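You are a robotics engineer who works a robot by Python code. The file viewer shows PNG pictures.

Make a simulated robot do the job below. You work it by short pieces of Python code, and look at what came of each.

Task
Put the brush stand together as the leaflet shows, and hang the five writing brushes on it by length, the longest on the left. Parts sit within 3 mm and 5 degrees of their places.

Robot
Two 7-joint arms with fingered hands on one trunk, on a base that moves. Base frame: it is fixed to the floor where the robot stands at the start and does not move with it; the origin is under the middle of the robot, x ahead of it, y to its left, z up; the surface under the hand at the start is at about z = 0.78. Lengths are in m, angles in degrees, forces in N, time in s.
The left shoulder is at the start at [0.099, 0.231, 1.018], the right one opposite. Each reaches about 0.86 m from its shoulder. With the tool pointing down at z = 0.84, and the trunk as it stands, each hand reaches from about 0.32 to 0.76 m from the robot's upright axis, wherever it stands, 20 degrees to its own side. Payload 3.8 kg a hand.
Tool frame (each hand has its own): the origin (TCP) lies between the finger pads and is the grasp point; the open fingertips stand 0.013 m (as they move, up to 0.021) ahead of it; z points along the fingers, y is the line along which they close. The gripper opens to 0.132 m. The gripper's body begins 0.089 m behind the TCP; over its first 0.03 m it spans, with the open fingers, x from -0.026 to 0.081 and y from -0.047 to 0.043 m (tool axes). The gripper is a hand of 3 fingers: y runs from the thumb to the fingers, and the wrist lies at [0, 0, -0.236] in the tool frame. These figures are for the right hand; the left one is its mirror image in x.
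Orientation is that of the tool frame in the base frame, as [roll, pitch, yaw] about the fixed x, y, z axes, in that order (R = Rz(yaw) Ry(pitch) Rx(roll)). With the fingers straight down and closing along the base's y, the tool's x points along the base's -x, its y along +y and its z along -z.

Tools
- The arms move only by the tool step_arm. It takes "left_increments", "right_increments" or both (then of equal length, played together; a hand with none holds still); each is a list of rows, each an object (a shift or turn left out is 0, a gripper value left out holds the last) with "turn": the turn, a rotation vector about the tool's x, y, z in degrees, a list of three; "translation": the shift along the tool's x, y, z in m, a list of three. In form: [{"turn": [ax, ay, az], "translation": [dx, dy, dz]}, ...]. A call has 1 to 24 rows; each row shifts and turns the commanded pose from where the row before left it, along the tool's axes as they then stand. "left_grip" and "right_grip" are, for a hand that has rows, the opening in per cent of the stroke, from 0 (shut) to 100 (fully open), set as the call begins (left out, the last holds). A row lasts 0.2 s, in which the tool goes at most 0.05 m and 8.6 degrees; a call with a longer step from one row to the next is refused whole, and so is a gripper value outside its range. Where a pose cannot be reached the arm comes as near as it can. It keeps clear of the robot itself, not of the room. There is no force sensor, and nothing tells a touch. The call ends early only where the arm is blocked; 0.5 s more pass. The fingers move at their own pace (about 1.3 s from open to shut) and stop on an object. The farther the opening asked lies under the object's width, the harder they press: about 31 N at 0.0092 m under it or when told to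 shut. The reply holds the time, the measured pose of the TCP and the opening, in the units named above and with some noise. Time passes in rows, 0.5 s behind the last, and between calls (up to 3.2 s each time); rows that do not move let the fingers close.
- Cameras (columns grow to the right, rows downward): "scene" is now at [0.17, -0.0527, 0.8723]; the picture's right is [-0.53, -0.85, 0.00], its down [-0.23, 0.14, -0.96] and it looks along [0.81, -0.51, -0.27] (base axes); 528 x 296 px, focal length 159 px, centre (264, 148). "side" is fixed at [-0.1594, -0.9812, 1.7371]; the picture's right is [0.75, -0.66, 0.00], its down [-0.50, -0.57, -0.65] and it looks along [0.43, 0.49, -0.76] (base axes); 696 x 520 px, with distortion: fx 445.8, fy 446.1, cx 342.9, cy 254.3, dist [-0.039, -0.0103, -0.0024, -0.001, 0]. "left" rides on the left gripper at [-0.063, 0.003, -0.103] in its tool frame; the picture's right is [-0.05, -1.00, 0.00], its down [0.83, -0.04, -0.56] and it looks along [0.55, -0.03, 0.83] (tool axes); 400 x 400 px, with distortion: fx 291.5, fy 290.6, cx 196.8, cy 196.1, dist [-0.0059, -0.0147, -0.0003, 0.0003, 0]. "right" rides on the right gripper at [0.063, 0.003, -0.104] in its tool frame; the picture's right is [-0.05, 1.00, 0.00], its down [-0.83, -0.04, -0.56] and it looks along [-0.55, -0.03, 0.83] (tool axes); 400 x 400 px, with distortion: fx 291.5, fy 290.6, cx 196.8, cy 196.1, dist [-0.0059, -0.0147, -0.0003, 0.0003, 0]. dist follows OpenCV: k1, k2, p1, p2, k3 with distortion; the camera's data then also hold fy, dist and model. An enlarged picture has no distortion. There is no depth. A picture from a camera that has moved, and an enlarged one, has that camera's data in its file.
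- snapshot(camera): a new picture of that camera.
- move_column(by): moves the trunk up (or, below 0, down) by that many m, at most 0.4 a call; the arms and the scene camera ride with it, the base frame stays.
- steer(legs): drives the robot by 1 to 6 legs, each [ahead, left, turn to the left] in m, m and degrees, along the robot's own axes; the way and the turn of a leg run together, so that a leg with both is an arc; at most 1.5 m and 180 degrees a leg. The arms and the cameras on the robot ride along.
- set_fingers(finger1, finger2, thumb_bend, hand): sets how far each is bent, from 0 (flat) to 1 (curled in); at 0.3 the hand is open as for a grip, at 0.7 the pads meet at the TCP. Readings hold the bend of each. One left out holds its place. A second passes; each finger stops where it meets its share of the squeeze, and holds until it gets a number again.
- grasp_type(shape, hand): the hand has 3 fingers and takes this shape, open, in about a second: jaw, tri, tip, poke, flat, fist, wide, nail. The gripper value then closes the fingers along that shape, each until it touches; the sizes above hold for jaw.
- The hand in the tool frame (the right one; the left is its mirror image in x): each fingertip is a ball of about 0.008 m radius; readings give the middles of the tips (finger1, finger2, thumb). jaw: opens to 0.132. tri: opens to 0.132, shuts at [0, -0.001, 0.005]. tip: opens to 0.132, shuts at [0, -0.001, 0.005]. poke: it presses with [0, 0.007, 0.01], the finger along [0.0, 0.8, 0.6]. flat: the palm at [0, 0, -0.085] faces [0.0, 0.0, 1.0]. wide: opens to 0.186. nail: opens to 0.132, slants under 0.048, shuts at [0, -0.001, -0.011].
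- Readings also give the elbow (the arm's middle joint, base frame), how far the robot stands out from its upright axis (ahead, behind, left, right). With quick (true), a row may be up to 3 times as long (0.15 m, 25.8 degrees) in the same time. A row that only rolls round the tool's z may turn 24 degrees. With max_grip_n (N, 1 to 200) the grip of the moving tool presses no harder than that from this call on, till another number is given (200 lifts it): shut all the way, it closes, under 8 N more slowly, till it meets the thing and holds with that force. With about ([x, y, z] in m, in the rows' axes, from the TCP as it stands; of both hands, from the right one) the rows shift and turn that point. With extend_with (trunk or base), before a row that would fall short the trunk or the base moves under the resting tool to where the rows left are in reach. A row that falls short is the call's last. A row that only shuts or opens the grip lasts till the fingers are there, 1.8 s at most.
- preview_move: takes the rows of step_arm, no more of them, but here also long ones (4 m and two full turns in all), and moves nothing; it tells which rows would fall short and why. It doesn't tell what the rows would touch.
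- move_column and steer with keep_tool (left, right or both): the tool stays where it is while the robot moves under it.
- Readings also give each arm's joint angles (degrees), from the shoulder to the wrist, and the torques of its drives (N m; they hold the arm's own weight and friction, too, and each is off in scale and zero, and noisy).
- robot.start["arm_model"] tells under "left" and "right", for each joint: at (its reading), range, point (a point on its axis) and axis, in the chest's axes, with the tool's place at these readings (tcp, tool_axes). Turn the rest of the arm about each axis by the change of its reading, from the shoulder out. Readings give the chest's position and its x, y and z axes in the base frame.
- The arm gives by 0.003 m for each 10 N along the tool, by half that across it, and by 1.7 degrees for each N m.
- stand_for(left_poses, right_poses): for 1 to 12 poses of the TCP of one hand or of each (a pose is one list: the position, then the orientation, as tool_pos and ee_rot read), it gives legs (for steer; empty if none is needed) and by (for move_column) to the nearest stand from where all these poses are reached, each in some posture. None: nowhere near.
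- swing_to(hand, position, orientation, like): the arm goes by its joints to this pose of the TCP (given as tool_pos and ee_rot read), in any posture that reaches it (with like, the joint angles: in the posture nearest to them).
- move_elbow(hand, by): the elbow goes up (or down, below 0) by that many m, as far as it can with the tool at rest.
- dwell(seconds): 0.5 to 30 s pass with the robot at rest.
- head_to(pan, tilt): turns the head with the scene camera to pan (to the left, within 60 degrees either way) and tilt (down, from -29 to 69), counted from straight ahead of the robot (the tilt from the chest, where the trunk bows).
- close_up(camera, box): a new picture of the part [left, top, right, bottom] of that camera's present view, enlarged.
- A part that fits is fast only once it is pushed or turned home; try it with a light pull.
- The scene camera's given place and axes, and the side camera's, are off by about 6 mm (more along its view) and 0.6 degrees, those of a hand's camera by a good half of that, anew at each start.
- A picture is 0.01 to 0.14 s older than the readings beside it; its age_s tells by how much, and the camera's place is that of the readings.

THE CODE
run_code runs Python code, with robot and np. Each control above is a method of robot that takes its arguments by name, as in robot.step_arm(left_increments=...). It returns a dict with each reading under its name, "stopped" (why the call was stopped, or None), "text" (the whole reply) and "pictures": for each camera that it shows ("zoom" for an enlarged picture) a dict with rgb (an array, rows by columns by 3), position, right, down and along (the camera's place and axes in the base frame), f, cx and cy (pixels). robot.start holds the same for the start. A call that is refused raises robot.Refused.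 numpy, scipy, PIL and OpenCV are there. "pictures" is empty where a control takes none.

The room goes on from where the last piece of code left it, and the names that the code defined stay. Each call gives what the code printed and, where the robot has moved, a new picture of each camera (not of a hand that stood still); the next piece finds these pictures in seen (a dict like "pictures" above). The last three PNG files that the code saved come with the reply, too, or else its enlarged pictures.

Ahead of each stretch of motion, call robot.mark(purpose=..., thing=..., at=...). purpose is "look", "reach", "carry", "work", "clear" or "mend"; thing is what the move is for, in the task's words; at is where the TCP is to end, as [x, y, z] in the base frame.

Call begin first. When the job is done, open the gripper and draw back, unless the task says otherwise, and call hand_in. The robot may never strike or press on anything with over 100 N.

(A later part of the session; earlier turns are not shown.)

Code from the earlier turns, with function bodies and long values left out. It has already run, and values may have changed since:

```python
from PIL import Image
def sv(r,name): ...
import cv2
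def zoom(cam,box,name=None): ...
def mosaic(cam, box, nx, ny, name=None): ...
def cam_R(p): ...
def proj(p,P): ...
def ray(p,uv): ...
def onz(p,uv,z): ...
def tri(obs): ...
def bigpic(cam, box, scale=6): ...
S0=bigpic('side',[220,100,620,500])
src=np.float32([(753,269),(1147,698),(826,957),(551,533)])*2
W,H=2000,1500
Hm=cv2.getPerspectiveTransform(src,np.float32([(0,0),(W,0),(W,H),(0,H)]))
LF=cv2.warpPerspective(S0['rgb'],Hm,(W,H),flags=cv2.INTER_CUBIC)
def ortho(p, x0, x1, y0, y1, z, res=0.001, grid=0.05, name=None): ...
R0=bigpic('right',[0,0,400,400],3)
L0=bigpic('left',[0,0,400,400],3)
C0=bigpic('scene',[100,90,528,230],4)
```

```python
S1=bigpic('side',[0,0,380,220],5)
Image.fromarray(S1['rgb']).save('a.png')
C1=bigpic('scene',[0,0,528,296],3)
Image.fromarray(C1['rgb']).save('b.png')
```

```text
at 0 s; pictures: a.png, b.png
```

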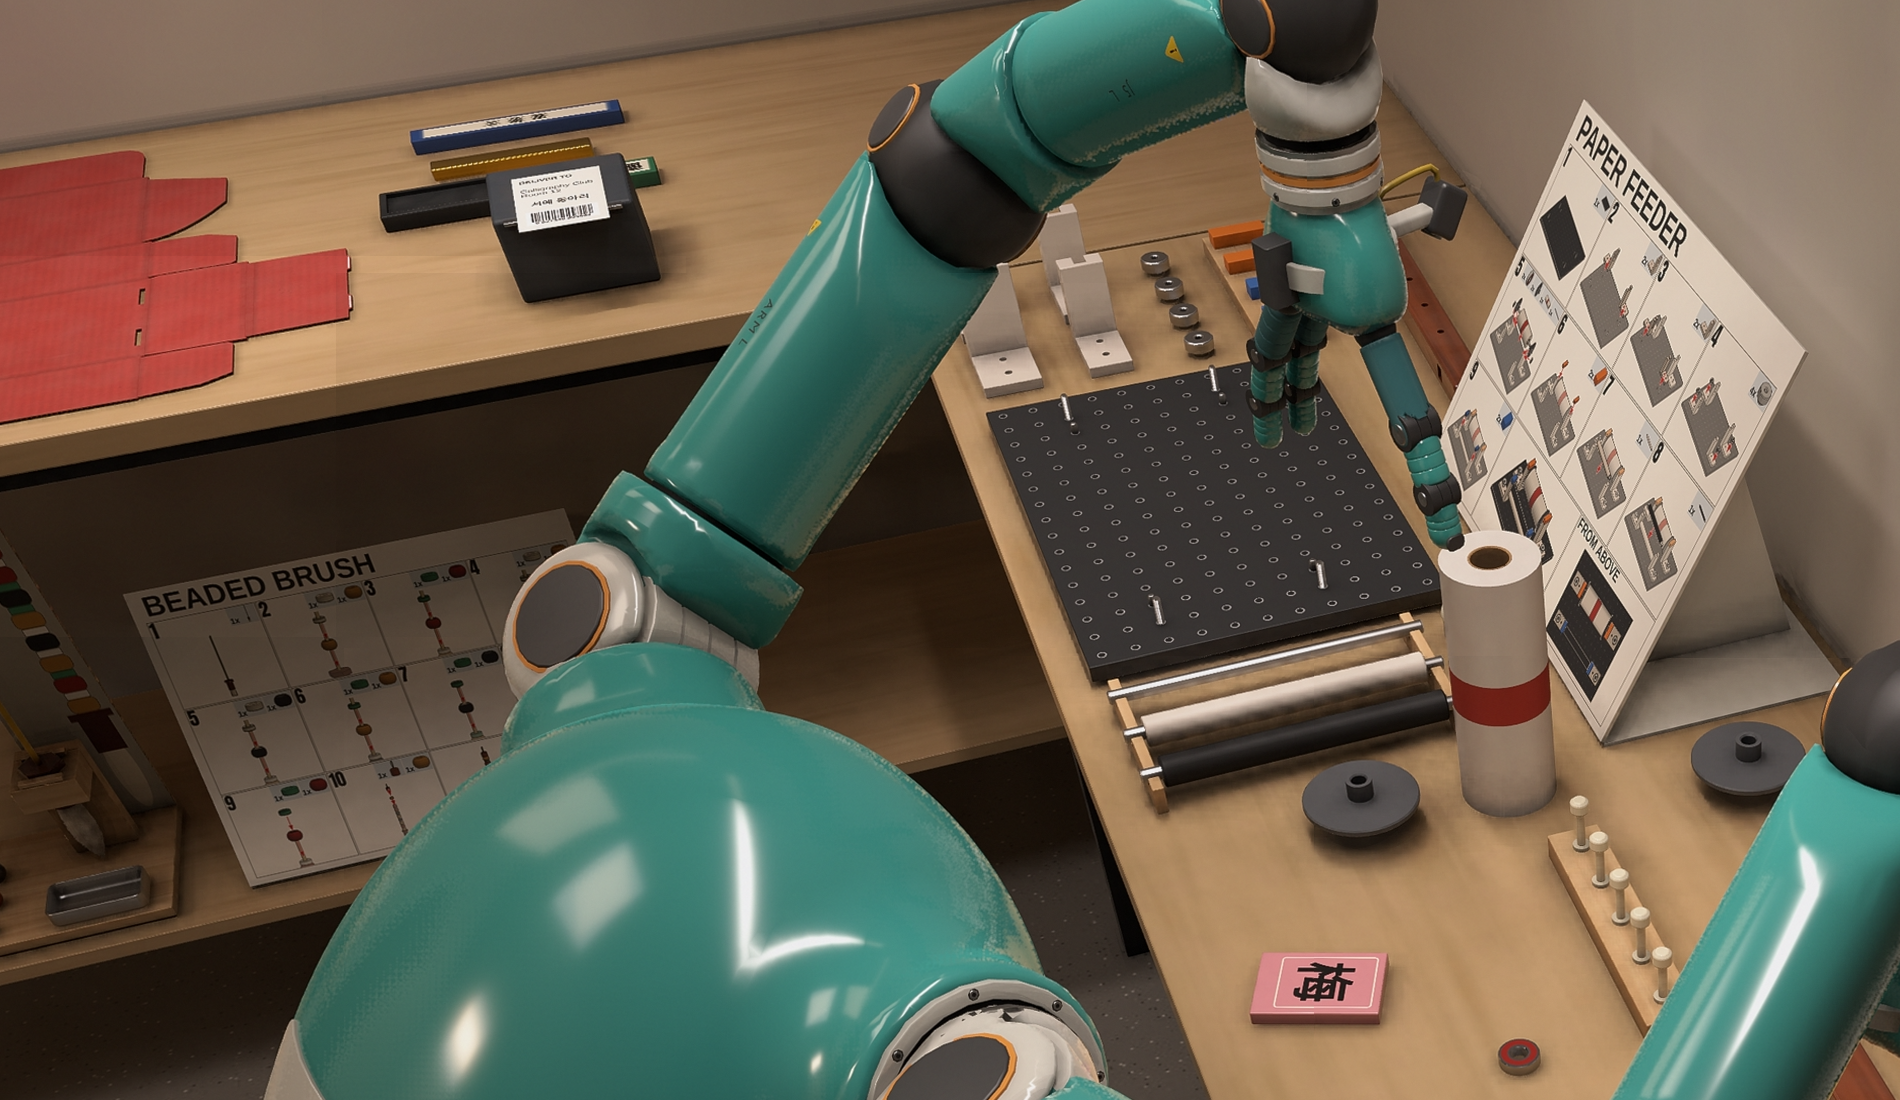

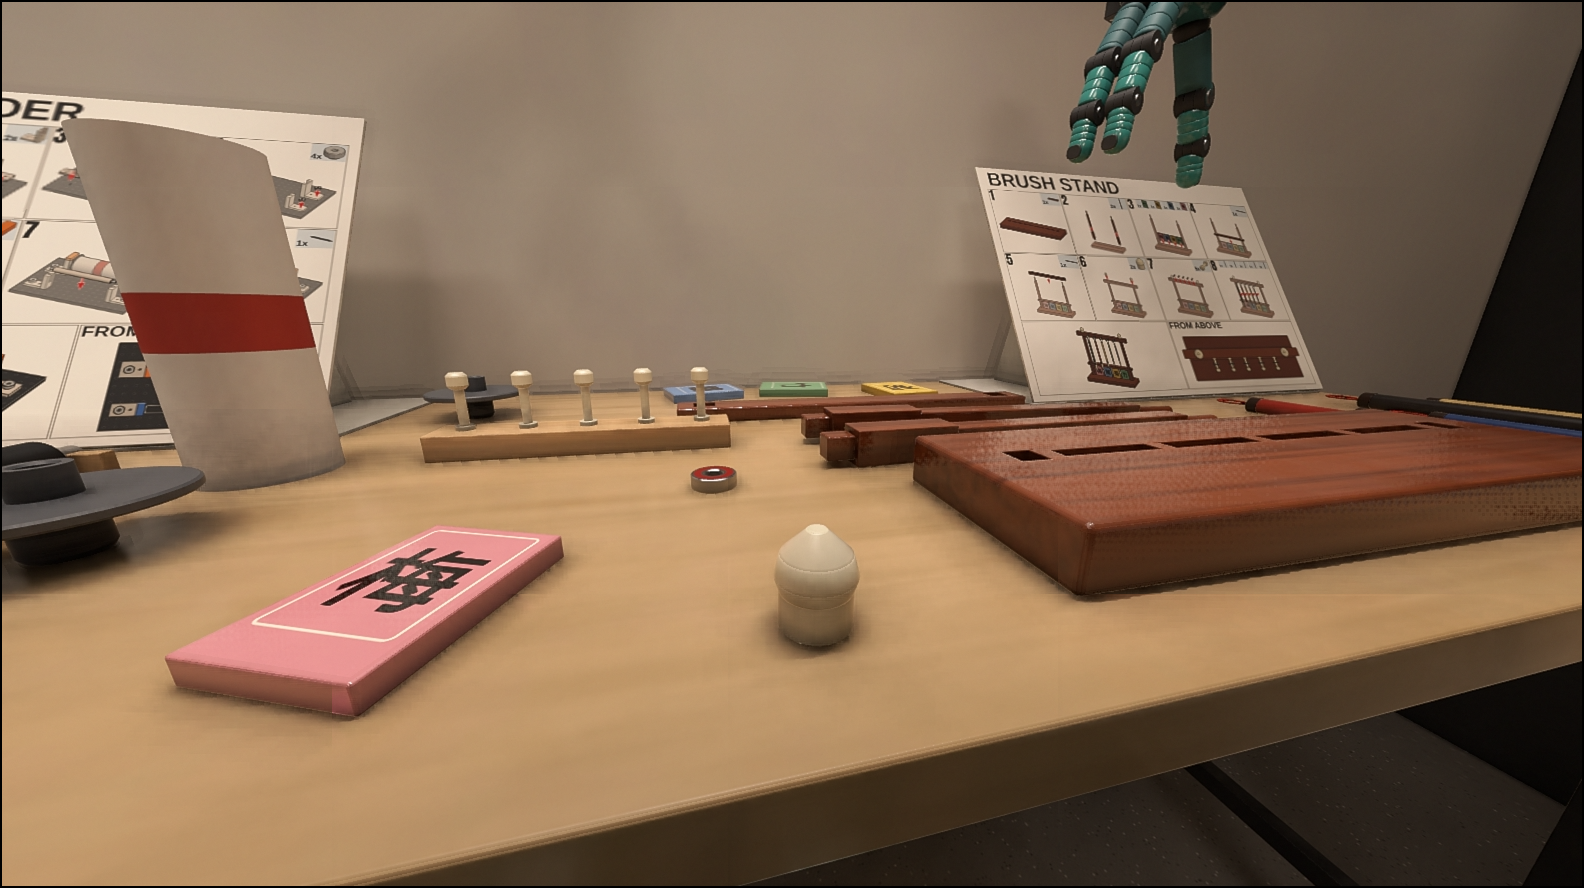

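```python
from scipy.spatial.transform import Rotation as Rot
st=dict(robot.start)
def Rof(e): return Rot.from_euler('xyz',e,degrees=True).as_matrix()
def Eof(R): return Rot.from_matrix(R).as_euler('xyz',degrees=True)
print(onz(S1,(1425,305),0.80),onz(S1,(1450,380),0.80),onz(S1,(1405,260),0.80))
Pl=np.array(st['left_tool_pos']);Rl=Rof(st['left_ee_rot'])
im=S1['rgb'].copy()
for q in [(-0.063,0.003,-0.103),(0,0,0),(0,0,-0.236),(0,0,-0.089),(0.063,0,-0.103),(0,0.074,0.005),(0,-0.075,0.004)]:
    uv=proj(S1,Pl+Rl@np.array(q)); print(q,uv); cv2.circle(im,tuple(int(x) for x in uv),4,(255,255,0),-1)
Image.fromarray(im[0:620,1150:1600]).resize((900,1240),Image.BICUBIC).save('a.png')
print(robot.start['text'][:1500])
help(robot.step_arm)
```

```text
[0.92632269 0.63025388 0.8       ] [0.86260184 0.50957219 0.8       ] [0.96405081 0.71114108 0.8       ]
(-0.063, 0.003, -0.103) [1424.92053181  224.38044153]
(0, 0, 0) [1354.16726277  452.85963165]
(0, 0, -0.236) [1289.97893243  -21.82310679]
(0, 0, -0.089) [1332.33298336  291.39172173]
(0.063, 0, -0.103) [1224.03264665  303.98442246]
(0, 0.074, 0.005) [1277.92209855  409.77913406]
(0, -0.075, 0.004) [1438.42083234  515.21627611]
clock: 0.0
left_tool_pos: [0.4392, -0.0104, 1.1086]
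left_ee_rot: [-180.0, 0.2, -179.9]
left_gripper_width: 0.1317
left_shape: jaw
left_bend: [0.3, 0.3, 0.3]
left_fingertips: [[-0.0114, 0.0736, 0.0053], [0.0118, 0.074, 0.0045], [-0.0004, -0.0759, 0.0038]]
left_joint angles: [154.5, 39.8, -67.1, 74.4, -59.9, 115.2, -11.0]
left_joint torques: [14.75, 3.16, 4.35, -2.71, 0.08, 0.01, -0.03]
left_elbow: [0.362, 0.2445, 1.2056]
right_tool_pos: [0.372, -0.4953, 0.9915]
right_ee_rot: [-179.9, 0.1, 180.0]
right_gripper_width: 0.132
right_shape: jaw
right_bend: [0.3, 0.3, 0.3]
right_fingertips: [[0.0116, 0.0734, 0.0055], [-0.0123, 0.0741, 0.0047], [0.0003, -0.0753, 0.0042]]
right_joint angles: [-46.8, 101.8, 107.0, 96.3, -71.9, 115.2, 107.7]
right_joint torques: [3.76, 1.05, 6.2, -1.38, 0.01, 0.02, 0.03]
right_elbow: [0.1111, -0.5494, 1.0929]
trunk travel left (down, up): [-0.3, 0.182]
robot x, y, heading: [-0.0004, 0.0019, 0.0]
stands out: [0.526, 0.289, 0.314, 0.614]
chest position: [0.0541, -0.0, 1.0025]
chest axes: [[0.8433, 0.0, -0.5375], [0.0, 1.0, 0.0], [0.5375, 0.0, 0.8433]]
head pan, tilt: [-32.2, 15.8]
Help on function call in module __main__:

call(**given)
at 0 s; pictures: a.png
```

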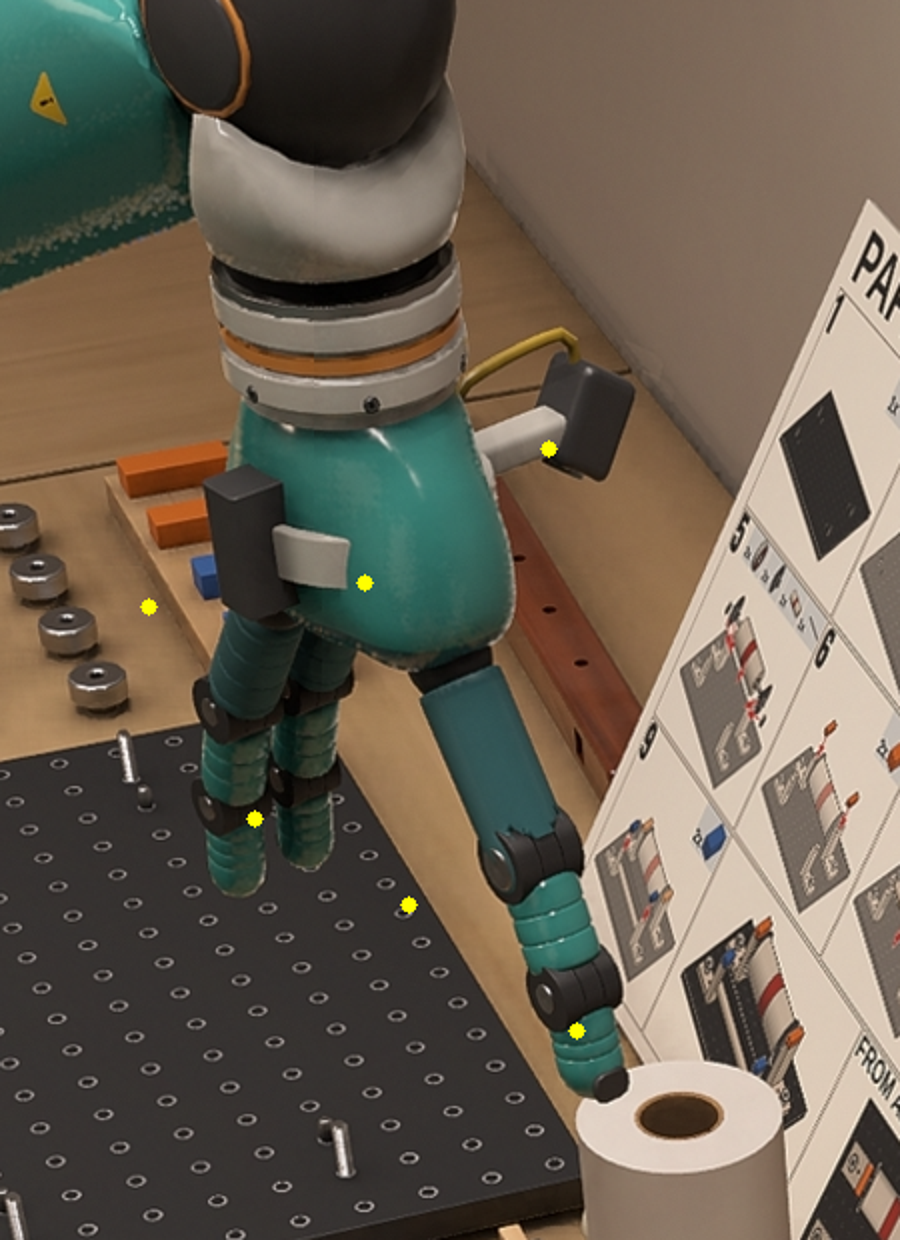

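```python
import time, os
print(os.cpu_count())
from scipy.optimize import least_squares
AM=robot.start['arm_model']
def rodr(a,t):
    K=np.array([[0,-a[2],a[1]],[a[2],0,-a[0]],[-a[1],a[0],0]]); return np.eye(3)+np.sin(t)*K+(1-np.cos(t))*K@K
def orth(M):
    U,_,Vt=np.linalg.svd(M); return U@Vt
MOD={}
for h in ('left','right'):
    m=AM[h]; ax=np.array(m['axis']); ax/=np.linalg.norm(ax,axis=1,keepdims=True)
    MOD[h]=dict(at=np.array(m['at']),ax=ax,pt=np.array(m['point']),tcp=np.array(m['tcp']),R=orth(np.array(m['tool_axes']).T),lim=np.array(m['range']))
def chest_of(s): return np.array(s['chest position']),orth(np.array(s['chest axes']).T)
def fk(h,q,ch):
    m=MOD[h]; R=ch[1].copy(); t=ch[0].copy(); pts=[];axs=[]
    for i in range(7):
        pts.append(R@m['pt'][i]+t); axs.append(R@m['ax'][i])
        Ri=rodr(m['ax'][i],np.radians(q[i]-m['at'][i]))
        t=t+R@(m['pt'][i]-Ri@m['pt'][i]); R=R@Ri
    return R@m['tcp']+t,R@m['R'],np.array(pts),np.array(axs)
for h in ('left','right'):
    p,R,pts,_=fk(h,st[h+'_joint angles'],chest_of(st)); print(p,Eof(R),np.round(pts,3))
print(st['chest axes'])
# table edge from side picture
e=onz(S0,np.array([(0,2*165),(2*383,2*1183)],float),0.78); print(e, np.degrees(np.arctan2(*(e[0]-e[1])[[1,0]]))-90)
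r=robot.preview_move(right_increments=[{'translation':[0,0,0.1]}]); print(r)
```

```text
2
[ 0.43774761 -0.01098864  1.109047  ] [1.79965041e+02 1.23425548e-01 1.79961861e+02] [[ 0.071  0.174  0.992]
 [ 0.098  0.231  1.018]
 [ 0.178  0.243  1.072]
 [ 0.362  0.242  1.205]
 [ 0.403  0.169  1.259]
 [ 0.437 -0.011  1.345]
 [ 0.437 -0.011  1.29 ]]
[ 0.37059121 -0.49498108  0.99206644] [-1.79978608e+02 -2.75614792e-02  1.79995048e+02] [[ 0.071 -0.174  0.992]
 [ 0.062 -0.241  1.005]
 [ 0.068 -0.335  1.027]
 [ 0.109 -0.549  1.093]
 [ 0.196 -0.551  1.142]
 [ 0.371 -0.495  1.228]
 [ 0.371 -0.495  1.173]]
[[0.8433, 0.0, -0.5375], [0.0, 1.0, 0.0], [0.5375, 0.0, 0.8433]]
[[ 0.36611652  0.26059751  0.78      ]
 [-0.01400376 -0.83088654  0.78      ]] -19.201185612263274
{'stopped': None, 'text': 'every row is in reach\nright fingertips at the last pose, as now bent (base frame): [[0.36, -0.421, 0.886], [0.384, -0.421, 0.886], [0.372, -0.57, 0.887]]', 'every row is in reach': '', 'right fingertips at the last pose, as now bent (base frame)': [[0.36, -0.421, 0.886], [0.384, -0.421, 0.886], [0.372, -0.57, 0.887]], 'pictures': {}}
at 0 s; pictures: scene, side
```

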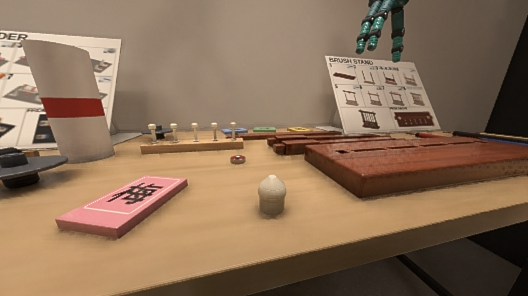

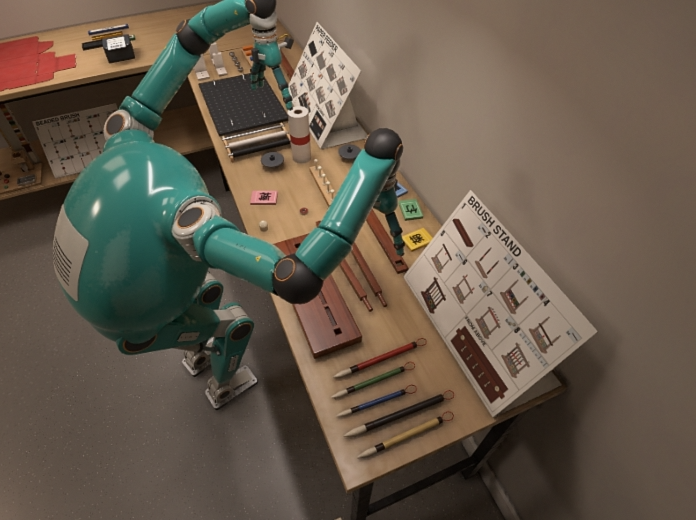

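```python
for i in range(4):
    r=robot.snapshot(camera='right'); p=r['pictures']['right']; print(p['position'],p['along'],p['right'],[k for k in r if k not in('pictures',)], r.get('right_tool_pos'))
print(r['text'])
L0=bigpic('left',[130,0,400,230],6)
R0=bigpic('right',[100,0,400,320],6)
C0=bigpic('scene',[40,110,528,245],6)
Image.fromarray(L0['rgb']).save('a.png')
```

```text
[ 0.3067 -0.4929  1.0953] [ 0.5546 -0.0286 -0.8317] [5.200e-02 9.986e-01 3.000e-04] ['stopped', 'text', 'taken'] None
[ 0.3067 -0.4929  1.0953] [ 0.5546 -0.0286 -0.8317] [5.200e-02 9.986e-01 3.000e-04] ['stopped', 'text', 'taken'] None
[ 0.3067 -0.4929  1.0953] [ 0.5546 -0.0286 -0.8317] [5.200e-02 9.986e-01 3.000e-04] ['stopped', 'text', 'taken'] None
[ 0.3067 -0.4929  1.0953] [ 0.5546 -0.0286 -0.8317] [5.200e-02 9.986e-01 3.000e-04] ['stopped', 'text', 'taken'] None
taken
at 0 s; pictures: a.png
```

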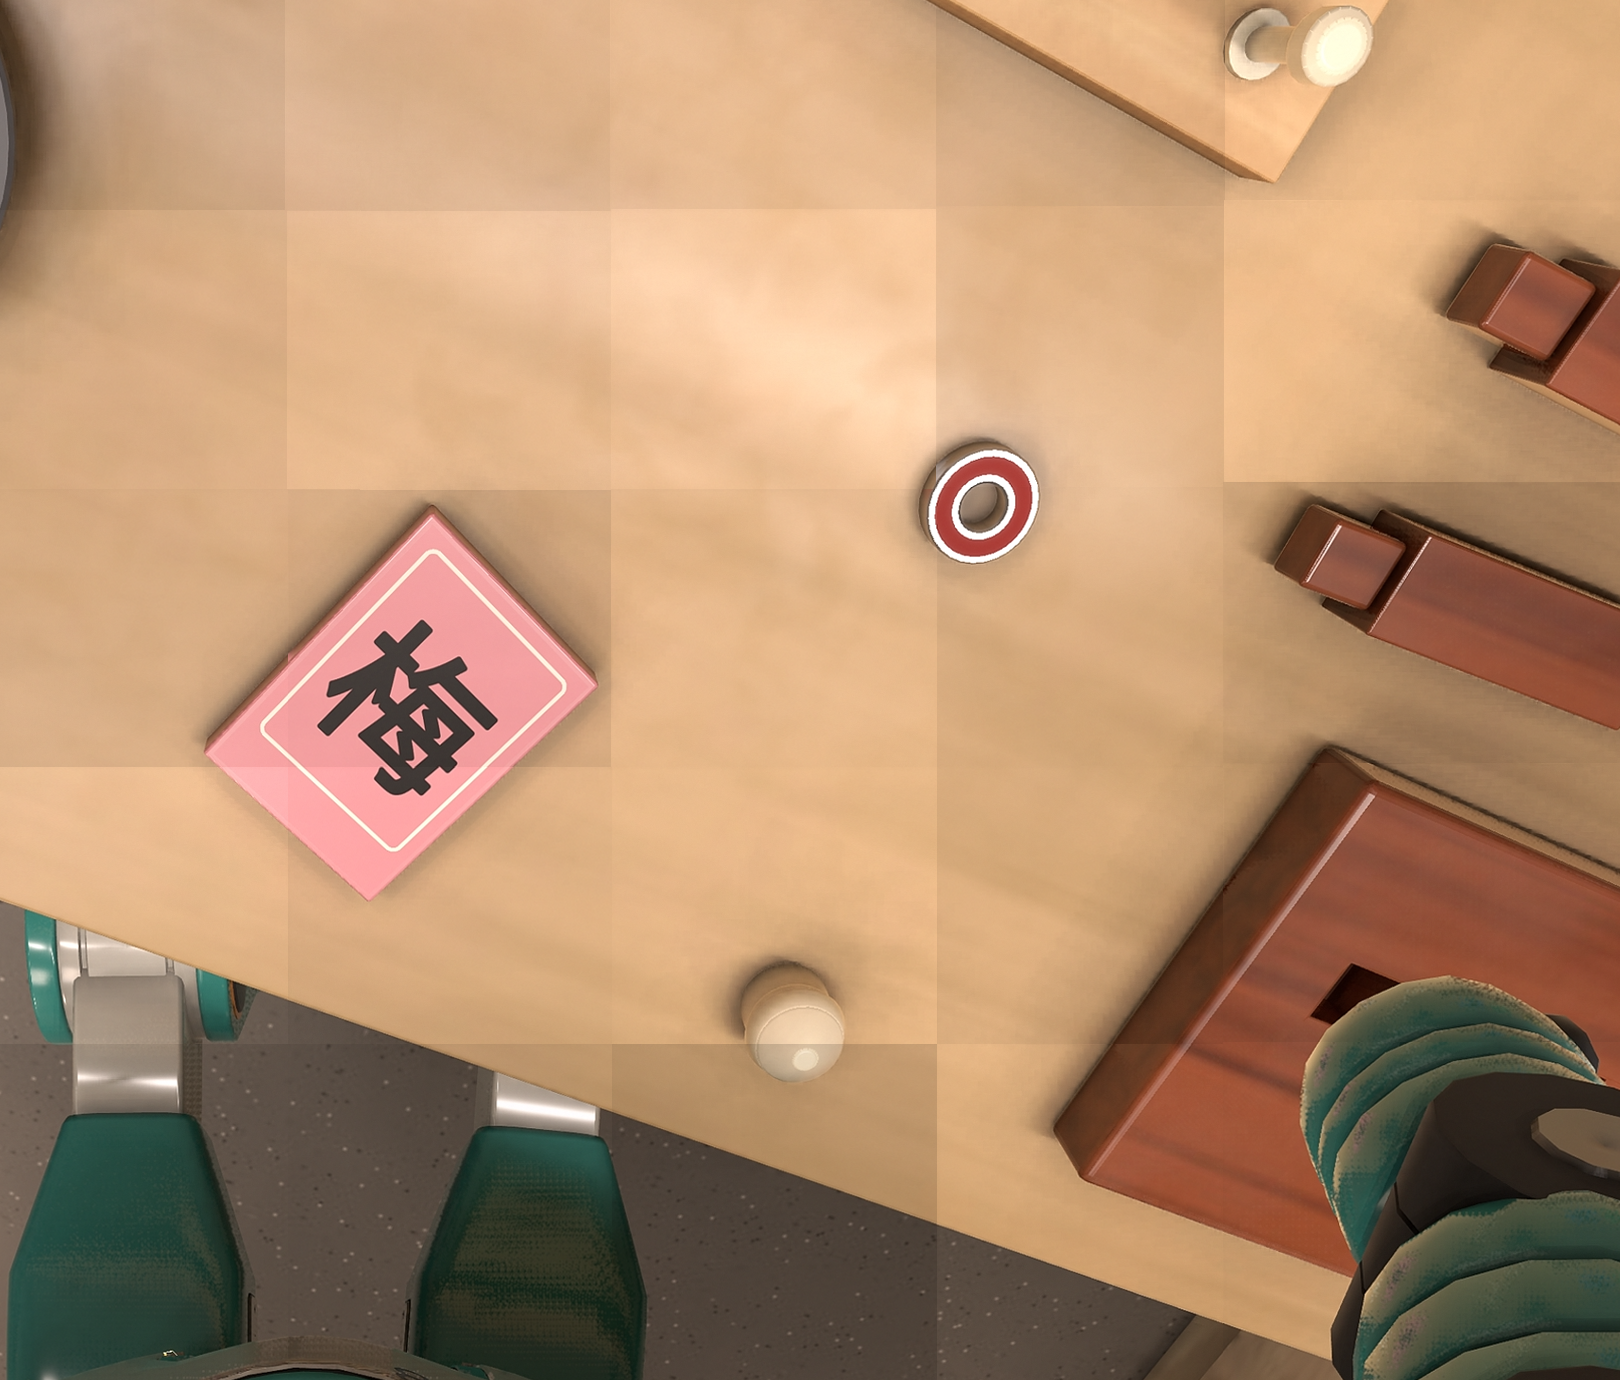

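```python
def crop(p,box,name,s=1,step=100,marks=None):
    l,t,r,b=[int(x) for x in box]; l=max(l,0);t=max(t,0)
    im=p['rgb'][t:b,l:r]
    im=cv2.resize(im,None,fx=s,fy=s,interpolation=cv2.INTER_CUBIC if s>=1 else cv2.INTER_AREA).copy()
    if step:
        for x in range((l//step+1)*step,r,step):
            X=int((x-l+.5)*s-.5); cv2.line(im,(X,0),(X,6),(0,255,255),1); cv2.putText(im,str(x),(X-14,18),0,0.4,(0,255,255),1)
        for y in range((t//step+1)*step,b,step):
            Y=int((y-t+.5)*s-.5); cv2.line(im,(0,Y),(6,Y),(0,255,255),1); cv2.putText(im,str(y),(8,Y+4),0,0.4,(0,255,255),1)
    if marks is not None:
        for m in marks: cv2.drawMarker(im,(int(round((m[0]-l+.5)*s-.5)),int(round((m[1]-t+.5)*s-.5))),(0,255,0),0,7,1)
    if name: Image.fromarray(im).save(name)
    return im
print(C0['rgb'].shape)
Image.fromarray(C0['rgb'][:, :1500]).save('a.png')
Image.fromarray(C0['rgb'][:600, 1400:]).save('b.png')
Image.fromarray(S0['rgb'][300:1000,100:1400]).save('c.png')
```

```text
(810, 2928, 3)
at 0 s; pictures: a.png, b.png, c.png
```

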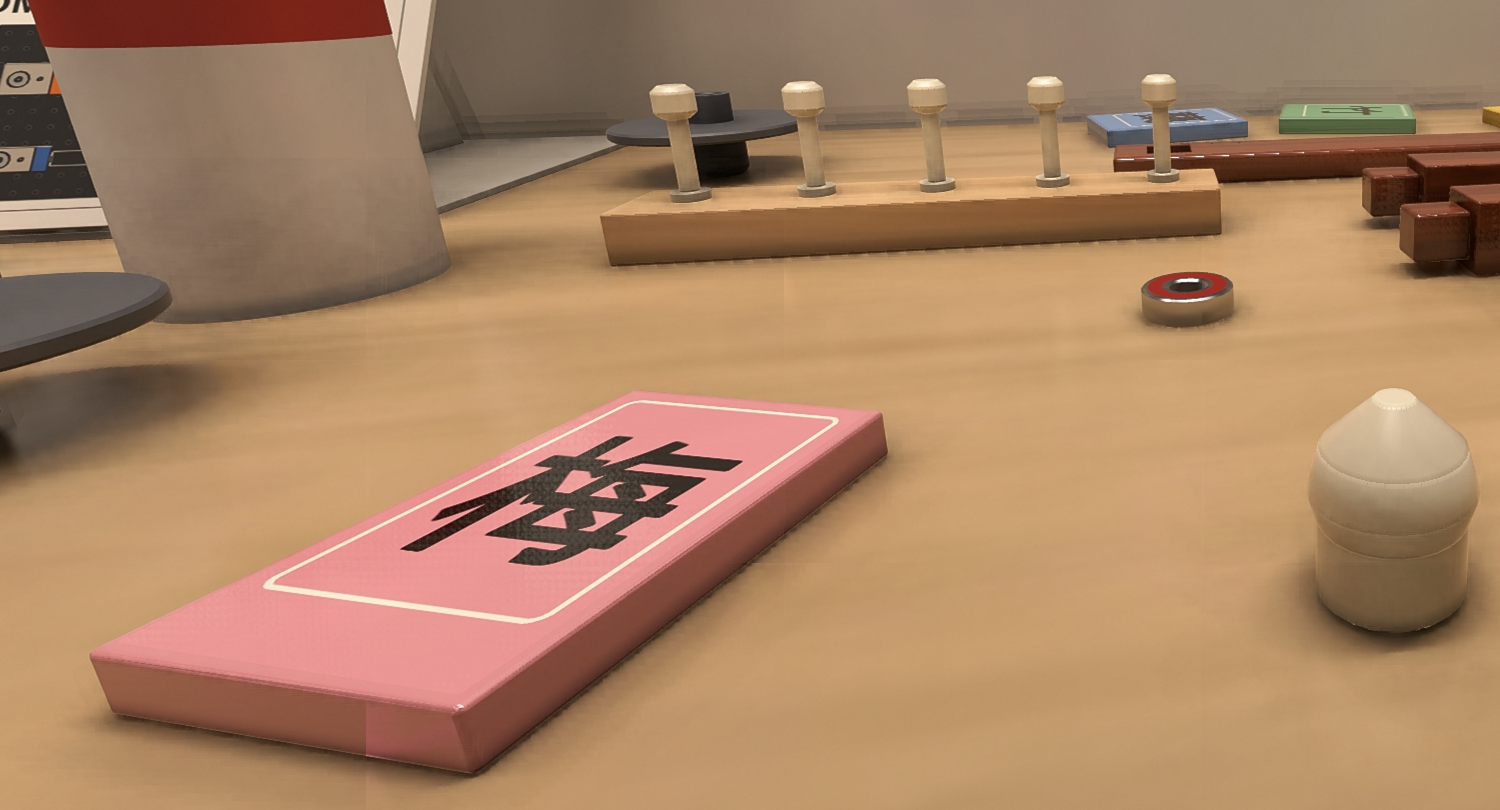

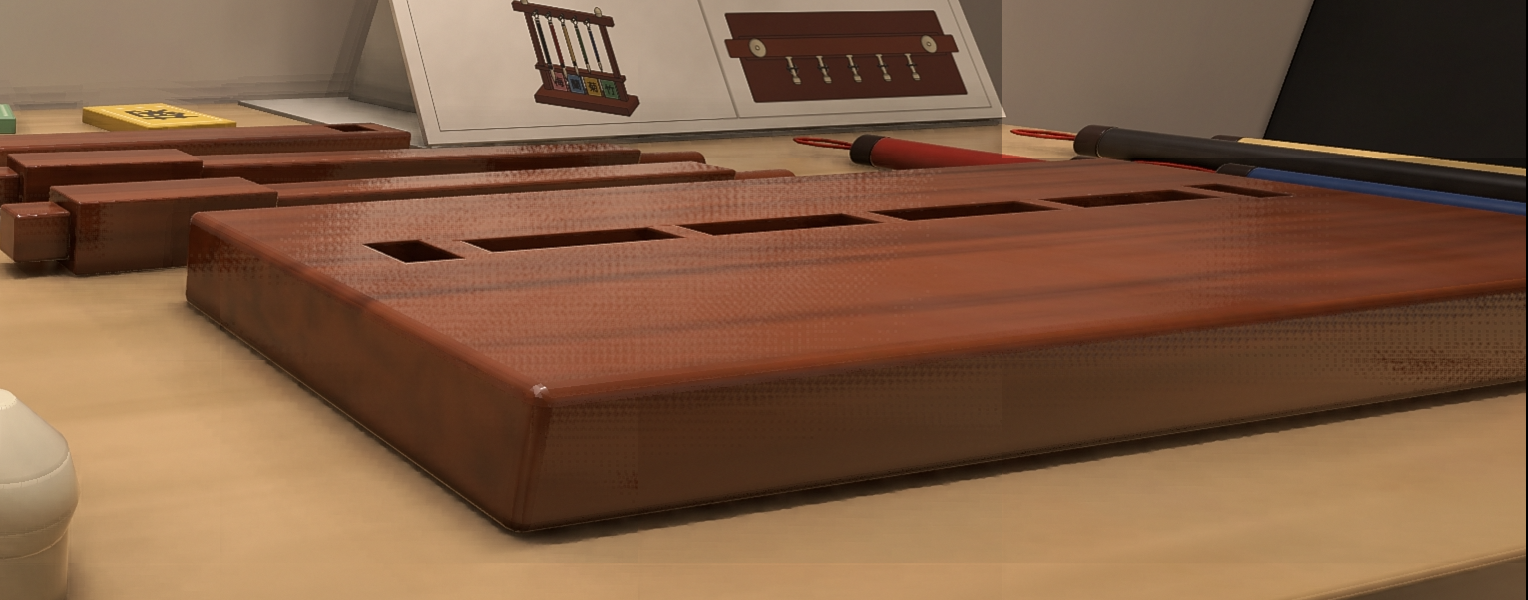

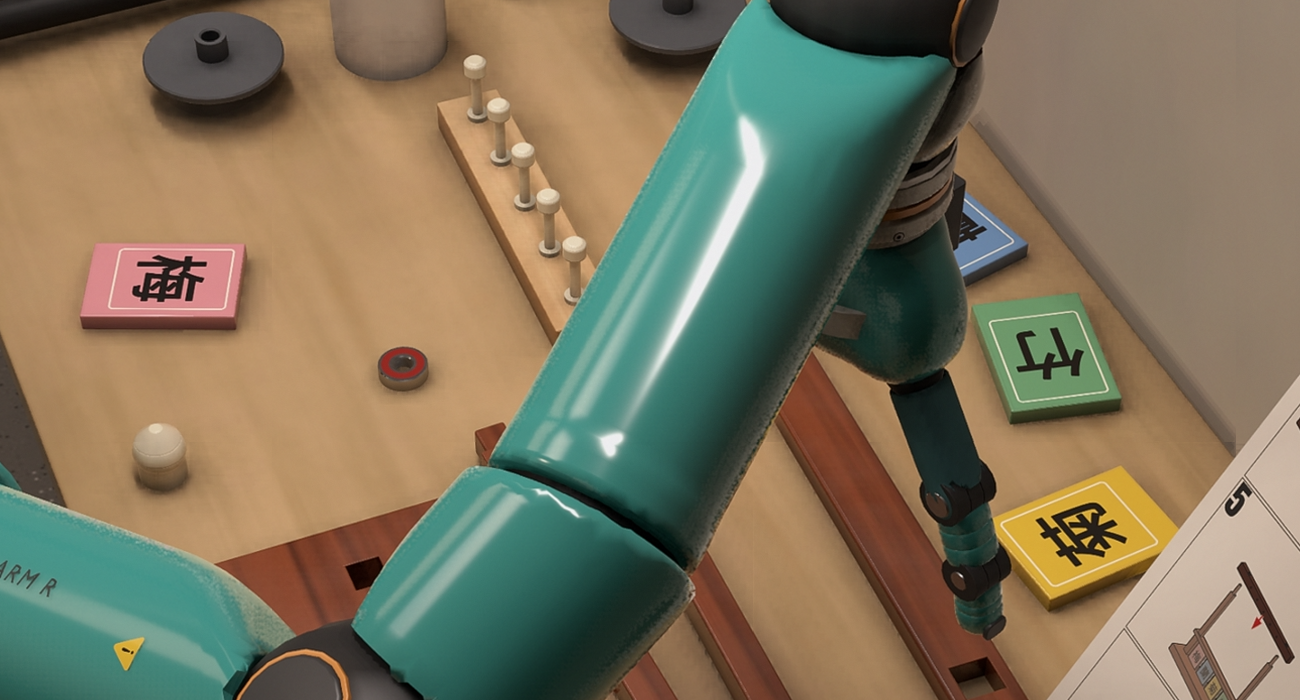

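```python
Image.fromarray(R0['rgb'][::1,::1]).resize((900,960),Image.LANCZOS).save('a.png')
Image.fromarray(S0['rgb'][900:1600,400:1300]).save('b.png')
```

```text
at 0 s; pictures: a.png, b.png
```

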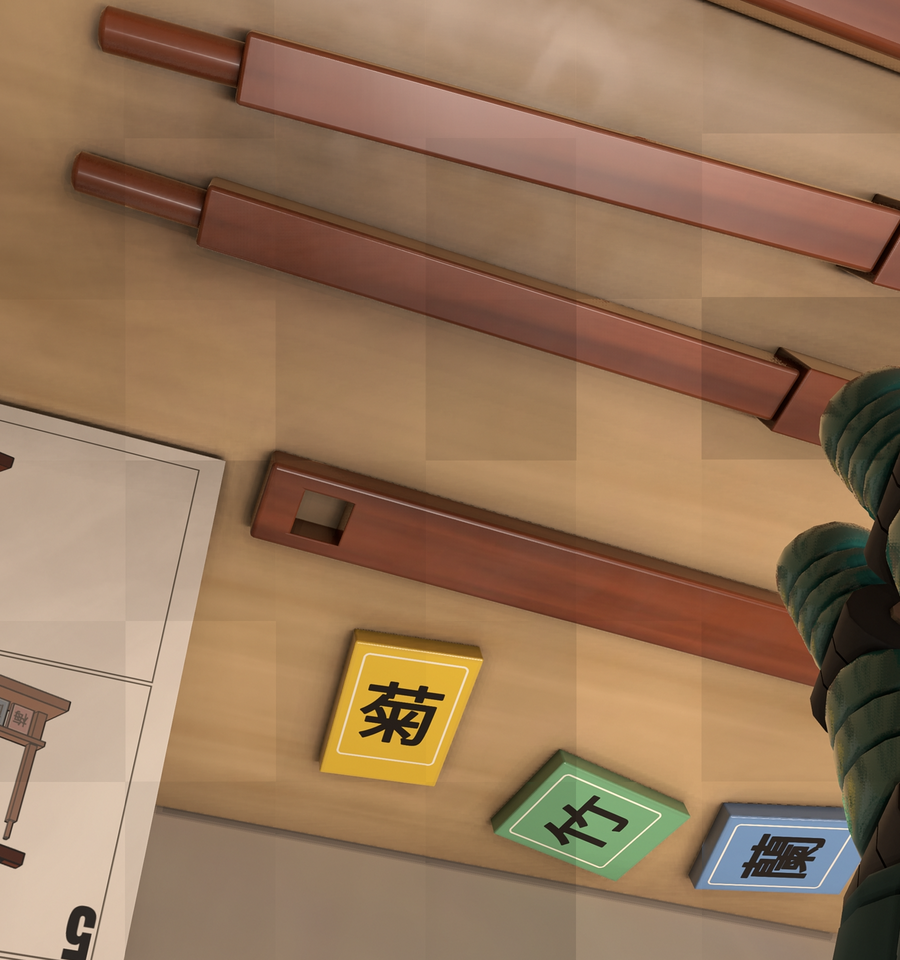

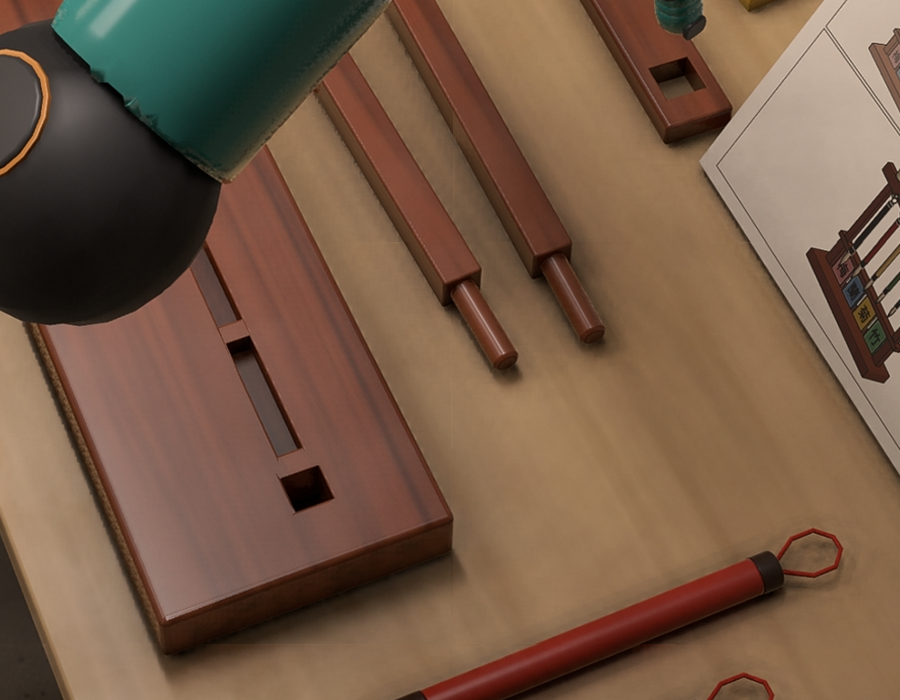

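```python
PIC={}; OBS=[]
def reg(name,p,cam,stand=0):
    p['cam']=cam; p['stand']=stand; PIC[name]=p; return p
reg('S0',S0,'side');reg('C0',C0,'scene');reg('L0',L0,'left');reg('R0',R0,'right')
def ob(pn,d,off=(0,0),s=1,sig=1.5):
    for k,v in d.items(): OBS.append((pn,k,np.array(v,float)*s+(s-1)/2+np.array(off),sig*max(s,1)))
ob('L0',dict(pkTL=(433,507),pkTR=(597,684),pkBR=(369,899),pkBL=(206,750),bear=(983,506),cap=(805,1059),mLbl=(1351,964),mLfl=(1311,1017),p5=(1337,45),hFR=(1275,181)))
ob('C0',dict(pkTL=(633,391),pkTR=(883,412),pkBR=(459,712),pkBL=(90,656),bear=(1187,286),cap=(1394,398),p1=(671,87),p2=(802,84),p3=(926,82),p4=(1045,79),p5=(1158,77),hFL=(600,215),hFR=(1220,184),
  mLbl=(1763,245),mLbr=(1819,240),mLfr=(1863,259),mLfl=(1805,263),mRbl=(2586,186),mRfr=(2690,195),lfBL=(1826,146),lfBR=(2404,116)))
ob('S0',dict(pkTL=(246,244),pkTR=(236,317),pkBR=(81,317),pkBL=(97,243),bear=(403,362),cap=(156,429),p1=(474,62),p2=(498,105),p3=(522,150),p4=(547,196),p5=(574,244),hFL=(438,104),
  mLfl=(345,565),mLbl=(378,556),mLfr=(357,590),grTL=(1079,294),grTR=(1121,397),grBR=(1009,412),grBL=(972,304),yeTL=(1050,597),yeTR=(995,515),yeBR=(1120,466)),off=(100,300))
ob('S0',dict(rRfl=(649,67),rRbl=(686,57),rRbr=(706,88),rRfr=(667,101),lfBL=(700,162),mRfl=(279,478),mRbl=(319,465),mRbr=(334,498),mRfr=(295,513)),off=(400,900))
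ob('S0',dict(lfBR=(826,957)),s=2)
ob('R0',dict(grTL=(620,880),grTR=(493,826),grBR=(563,760),grBL=(689,813),yeTL=(355,641),yeTR=(482,657),yeBR=(434,786),yeBL=(320,772),rRfr=(305,490),rRfl=(355,503),rRbl=(339,545),rRbr=(290,533),lfBL=(224,461)),s=2)
CAMS=['side','scene','left','right']
COR={c:np.zeros(6) for c in CAMS}
def corr(p,c=None):
    c=COR[p['cam']] if c is None else c
    R=orth(cam_R(p)); R2=R@Rot.from_rotvec(c[3:]).as_matrix()
    q=dict(p); q['position']=np.array(p['position'])+R@c[:3]; q['right'],q['down'],q['along']=R2.T; return q
A0=np.radians(-19.2); U=np.array([np.cos(A0),np.sin(A0),0]); V=np.array([-np.sin(A0),np.cos(A0),0]); Z=np.array([0,0,1.]); TB=np.array([U,V,Z]).T
def T(P): return np.asarray(P)@TB      # base -> table coords (u,v,z)
def B(P): return np.asarray(P,float)@TB.T
SAMEZ=[['pkTL','pkTR','pkBR','pkBL','grTL','grTR','grBR','grBL','yeTL','yeTR','yeBR','yeBL'],['mLbl','mLbr','mLfr','mLfl','mRbl','mRbr','mRfr','mRfl'],['p1','p2','p3','p4','p5'],['rRfr','rRfl','rRbl','rRbr'],['hFL','hFR'],['lfBL','lfBR']]
PTS={}
def ba(verbose=True):
    names=sorted({o[1] for o in OBS}); idx={n:i for i,n in enumerate(names)}
    X0=[]
    for n in names:
        oo=[(corr(PIC[o[0]]),o[2]) for o in OBS if o[1]==n]
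        X0.append(PTS[n] if n in PTS else (tri(oo)[0] if len(oo)>1 else onz(oo[0][0],oo[0][1],0.8)))
    byp={}
    for o in OBS: byp.setdefault(o[0],[]).append(o)
    def f(x,det=False):
        cs={c:x[6*i:6*i+6] for i,c in enumerate(CAMS)}; X=x[24:].reshape(-1,3); r=[];D=[]
        for pn,oo in byp.items():
            q=corr(PIC[pn],cs[PIC[pn]['cam']])
            e=proj(q,X[[idx[o[1]] for o in oo]])-np.array([o[2] for o in oo])
            r.append((e/np.array([o[3] for o in oo])[:,None]).ravel()); D+=[(pn,o[1],np.round(ee,1)) for o,ee in zip(oo,e) if np.linalg.norm(ee)>2*o[3]]
        for c in CAMS:
            s=(0.004,0.006) if c in('side','scene') else (0.002,0.0035)
            r.append(cs[c][:3]/s[0]); r.append(cs[c][3:]/s[1])
        for g in SAMEZ:
            z=X[[idx[n] for n in g if n in idx],2]; r.append((z-z.mean())/0.0002)
        r.append((X-np.array(X0)).ravel()/1.0)
        return D if det else np.concatenate(r)
    s=least_squares(f,np.r_[np.concatenate([COR[c] for c in CAMS]),np.ravel(X0)],x_scale=0.001,loss='soft_l1',f_scale=2)
    for i,c in enumerate(CAMS): COR[c]=s.x[6*i:6*i+6]; print(c,np.round(COR[c][:3]*1000,1),np.round(np.degrees(COR[c][3:]),2))
    for n in names: PTS[n]=s.x[24:].reshape(-1,3)[idx[n]]
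    print('cost',s.cost,len(s.fun),f(s.x,True))
ba()
np.set_printoptions(precision=4,suppress=True,linewidth=170)
for n in PTS: print(n,T(PTS[n]))
```

```text
side [ 0.9 -1.2 -1.5] [ 0.31 -0.24 -0.13]
scene [-3.6 -2.6 -3.3] [ 0.26 -0.16 -0.14]
left [0.1 1.4 2. ] [ 0.06 -0.27 -0.02]
right [-0.5  1.5  1.7] [-0.03 -0.16  0.18]
cost 41.105216468265155 314 [('S0', 'grTL', array([-1.3, -3.6])), ('S0', 'yeTR', array([-4.9,  1.6])), ('S0', 'mRfr', array([ 1.9, -2.7])), ('R0', 'grTL', array([-5.8, -1.8])), ('R0', 'yeTR', array([-1.8, 15.3]))]
bear [ 0.4371 -0.0031  0.7871]
cap [ 0.3029 -0.0263  0.8124]
grBL [ 0.7273 -0.0751  0.7888]
grBR [ 0.7094 -0.1538  0.7888]
grTL [ 0.784  -0.086   0.7888]
grTR [ 0.7651 -0.1665  0.7888]
hFL [0.5199 0.1788 0.7973]
hFR [ 0.5157 -0.0202  0.7974]
lfBL [ 0.604  -0.3485  0.7836]
lfBR [ 0.6088 -0.7693  0.7837]
mLbl [ 0.378  -0.1442  0.8073]
mLbr [ 0.3785 -0.161   0.8073]
mLfl [ 0.3618 -0.1441  0.8074]
mLfr [ 0.3622 -0.1603  0.8073]
mRbl [ 0.3793 -0.4453  0.8073]
mRbr [ 0.3799 -0.4613  0.8073]
mRfl [ 0.3628 -0.4444  0.8073]
mRfr [ 0.3641 -0.4609  0.8072]
p1 [0.5365 0.1586 0.8355]
p2 [0.5357 0.1186 0.8355]
p3 [0.5345 0.0787 0.8355]
p4 [0.5335 0.0387 0.8355]
p5 [ 0.5336 -0.0008  0.8354]
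pkBL [0.3139 0.1458 0.7888]
pkBR [0.292  0.0928 0.7888]
pkTL [0.3889 0.1154 0.7887]
pkTR [0.3663 0.0618 0.7888]
rRbl [ 0.6234 -0.2956  0.7908]
rRbr [ 0.6234 -0.316   0.7909]
rRfl [ 0.604  -0.2951  0.7909]
rRfr [ 0.6033 -0.3159  0.7908]
yeBL [ 0.7507 -0.2644  0.7888]
yeBR [ 0.7429 -0.2078  0.7888]
yeTL [ 0.6693 -0.273   0.7888]
yeTR [ 0.6667 -0.2149  0.7888]
at 0 s; pictures: none, as the robot has not moved
```

```python
def orthoT(p,u0,u1,v0,v1,z,res=0.0002,grid=0.01,name=None):
    p=corr(p)
    us=np.arange(u1,u0,-res); vs=np.arange(v1,v0,-res)
    X,Y=np.meshgrid(us,vs,indexing='ij')
    P=B(np.stack([X,Y,np.full_like(X,z)],-1))
    uv=proj(p,P).astype(np.float32)
    im=np.ascontiguousarray(cv2.remap(p['rgb'],uv[...,0],uv[...,1],cv2.INTER_CUBIC))
    im[((P-p['position'])@p['along'])<=0]=0
    if grid:
        for gx in np.arange(np.ceil(u0/grid)*grid,u1,grid):
            r=int(round((u1-gx)/res)); cv2.putText(im,'%.2f'%gx,(2,r+4),0,0.35,(0,255,255),1)
            for gy in np.arange(np.ceil(v0/grid)*grid,v1,grid):
                c=int(round((v1-gy)/res)); cv2.drawMarker(im,(c,r),(0,255,255),0,3,1)
        for gy in np.arange(np.ceil(v0/grid)*grid,v1,grid):
            c=int(round((v1-gy)/res)); cv2.putText(im,'%.2f'%gy,(c-15,12),0,0.35,(0,255,255),1)
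    if name: Image.fromarray(im).save(name)
    return im
def tp(*oo):
    X,r=tri([(corr(p),np.array(uv,float)) for p,uv in oo]); return T(X),r
print('tenon1 top',tp((L0,(1341,524)),(C0,(1400,205))),tp((L0,(1303,586)),(C0,(1413,218))))
print('thick top fl',tp((L0,(1369,632)),(C0,(1473,200))),tp((L0,(1432,533)),(C0,(1450,186))))
print('spig shoulder', tp((S0,(400+448,900+284)),(R0,(2*249,2*33))),tp((S0,(400+481,900+270)),(R0,(2*237,2*103))))
print('spig tip',tp((S0,(400+507,900+360)),(R0,(2*103,2*28))),tp((S0,(400+594,900+334)),(R0,(2*77,2*171))))
for uv in [(1863,240),(2040,227),(2084,237),(1887,251),(2078,226),(2244,214),(2287,222),(2116,235),(2273,212),(2416,201),(2458,209),(2314,220),(2442,200),(2562,190),(2612,198),(2489,207)]:
    print(T(onz(corr(C0),np.array(uv,float),0.8073)))
for uv in [(219,328),(243,319),(227,344),(250,336),(277,457),(302,448),(451,519),(162,622)]:
    print('S',T(onz(corr(S0),np.array(uv,float)+(400,900),0.8073)))
a=orthoT(L0,0.42,0.54,-0.16,-0.06,0.803,res=0.0002)
b=orthoT(R0,0.42,0.54,-0.46,-0.14,0.80,res=0.0002)
Image.fromarray(a).save('a.png');Image.fromarray(b).save('b.png')
```

```text
tenon1 top (array([ 0.4654, -0.0747,  0.8001]), array([0.0006, 0.0006])) (array([ 0.451 , -0.0752,  0.7997]), array([0.0011, 0.0011]))
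thick top fl (array([ 0.4485, -0.0934,  0.805 ]), array([0.0007, 0.0007])) (array([ 0.4716, -0.0933,  0.8039]), array([0.0001, 0.0001]))
spig shoulder (array([ 0.4657, -0.3749,  0.7961]), array([0.0019, 0.0019])) (array([ 0.483 , -0.3735,  0.7954]), array([0.0009, 0.0009]))
spig tip (array([ 0.4759, -0.4164,  0.7892]), array([0.0011, 0.0011])) (array([ 0.5163, -0.4181,  0.7885]), array([0.0008, 0.0008]))
[ 0.376  -0.172   0.8073]
[ 0.3765 -0.2281  0.8073]
[ 0.366  -0.2305  0.8073]
[ 0.3664 -0.1707  0.8073]
[ 0.3751 -0.2392  0.8073]
[ 0.3753 -0.2977  0.8073]
[ 0.366  -0.2997  0.8073]
[ 0.3657 -0.2405  0.8073]
[ 0.3753 -0.3084  0.8073]
[ 0.3761 -0.3657  0.8073]
[ 0.3663 -0.3653  0.8073]
[ 0.366  -0.3095  0.8073]
[ 0.3754 -0.375   0.8073]
[ 0.3768 -0.4296  0.8073]
[ 0.366  -0.4294  0.8073]
[ 0.3661 -0.3773  0.8073]
S [ 0.3658 -0.3672  0.8073]
S [ 0.3768 -0.3667  0.8073]
S [ 0.3661 -0.376   0.8073]
S [ 0.3765 -0.3759  0.8073]
S [ 0.3656 -0.435   0.8073]
S [ 0.3766 -0.4349  0.8073]
S [ 0.4193 -0.4877  0.8073]
S [ 0.2977 -0.4873  0.8073]
at 0 s; pictures: a.png, b.png
```

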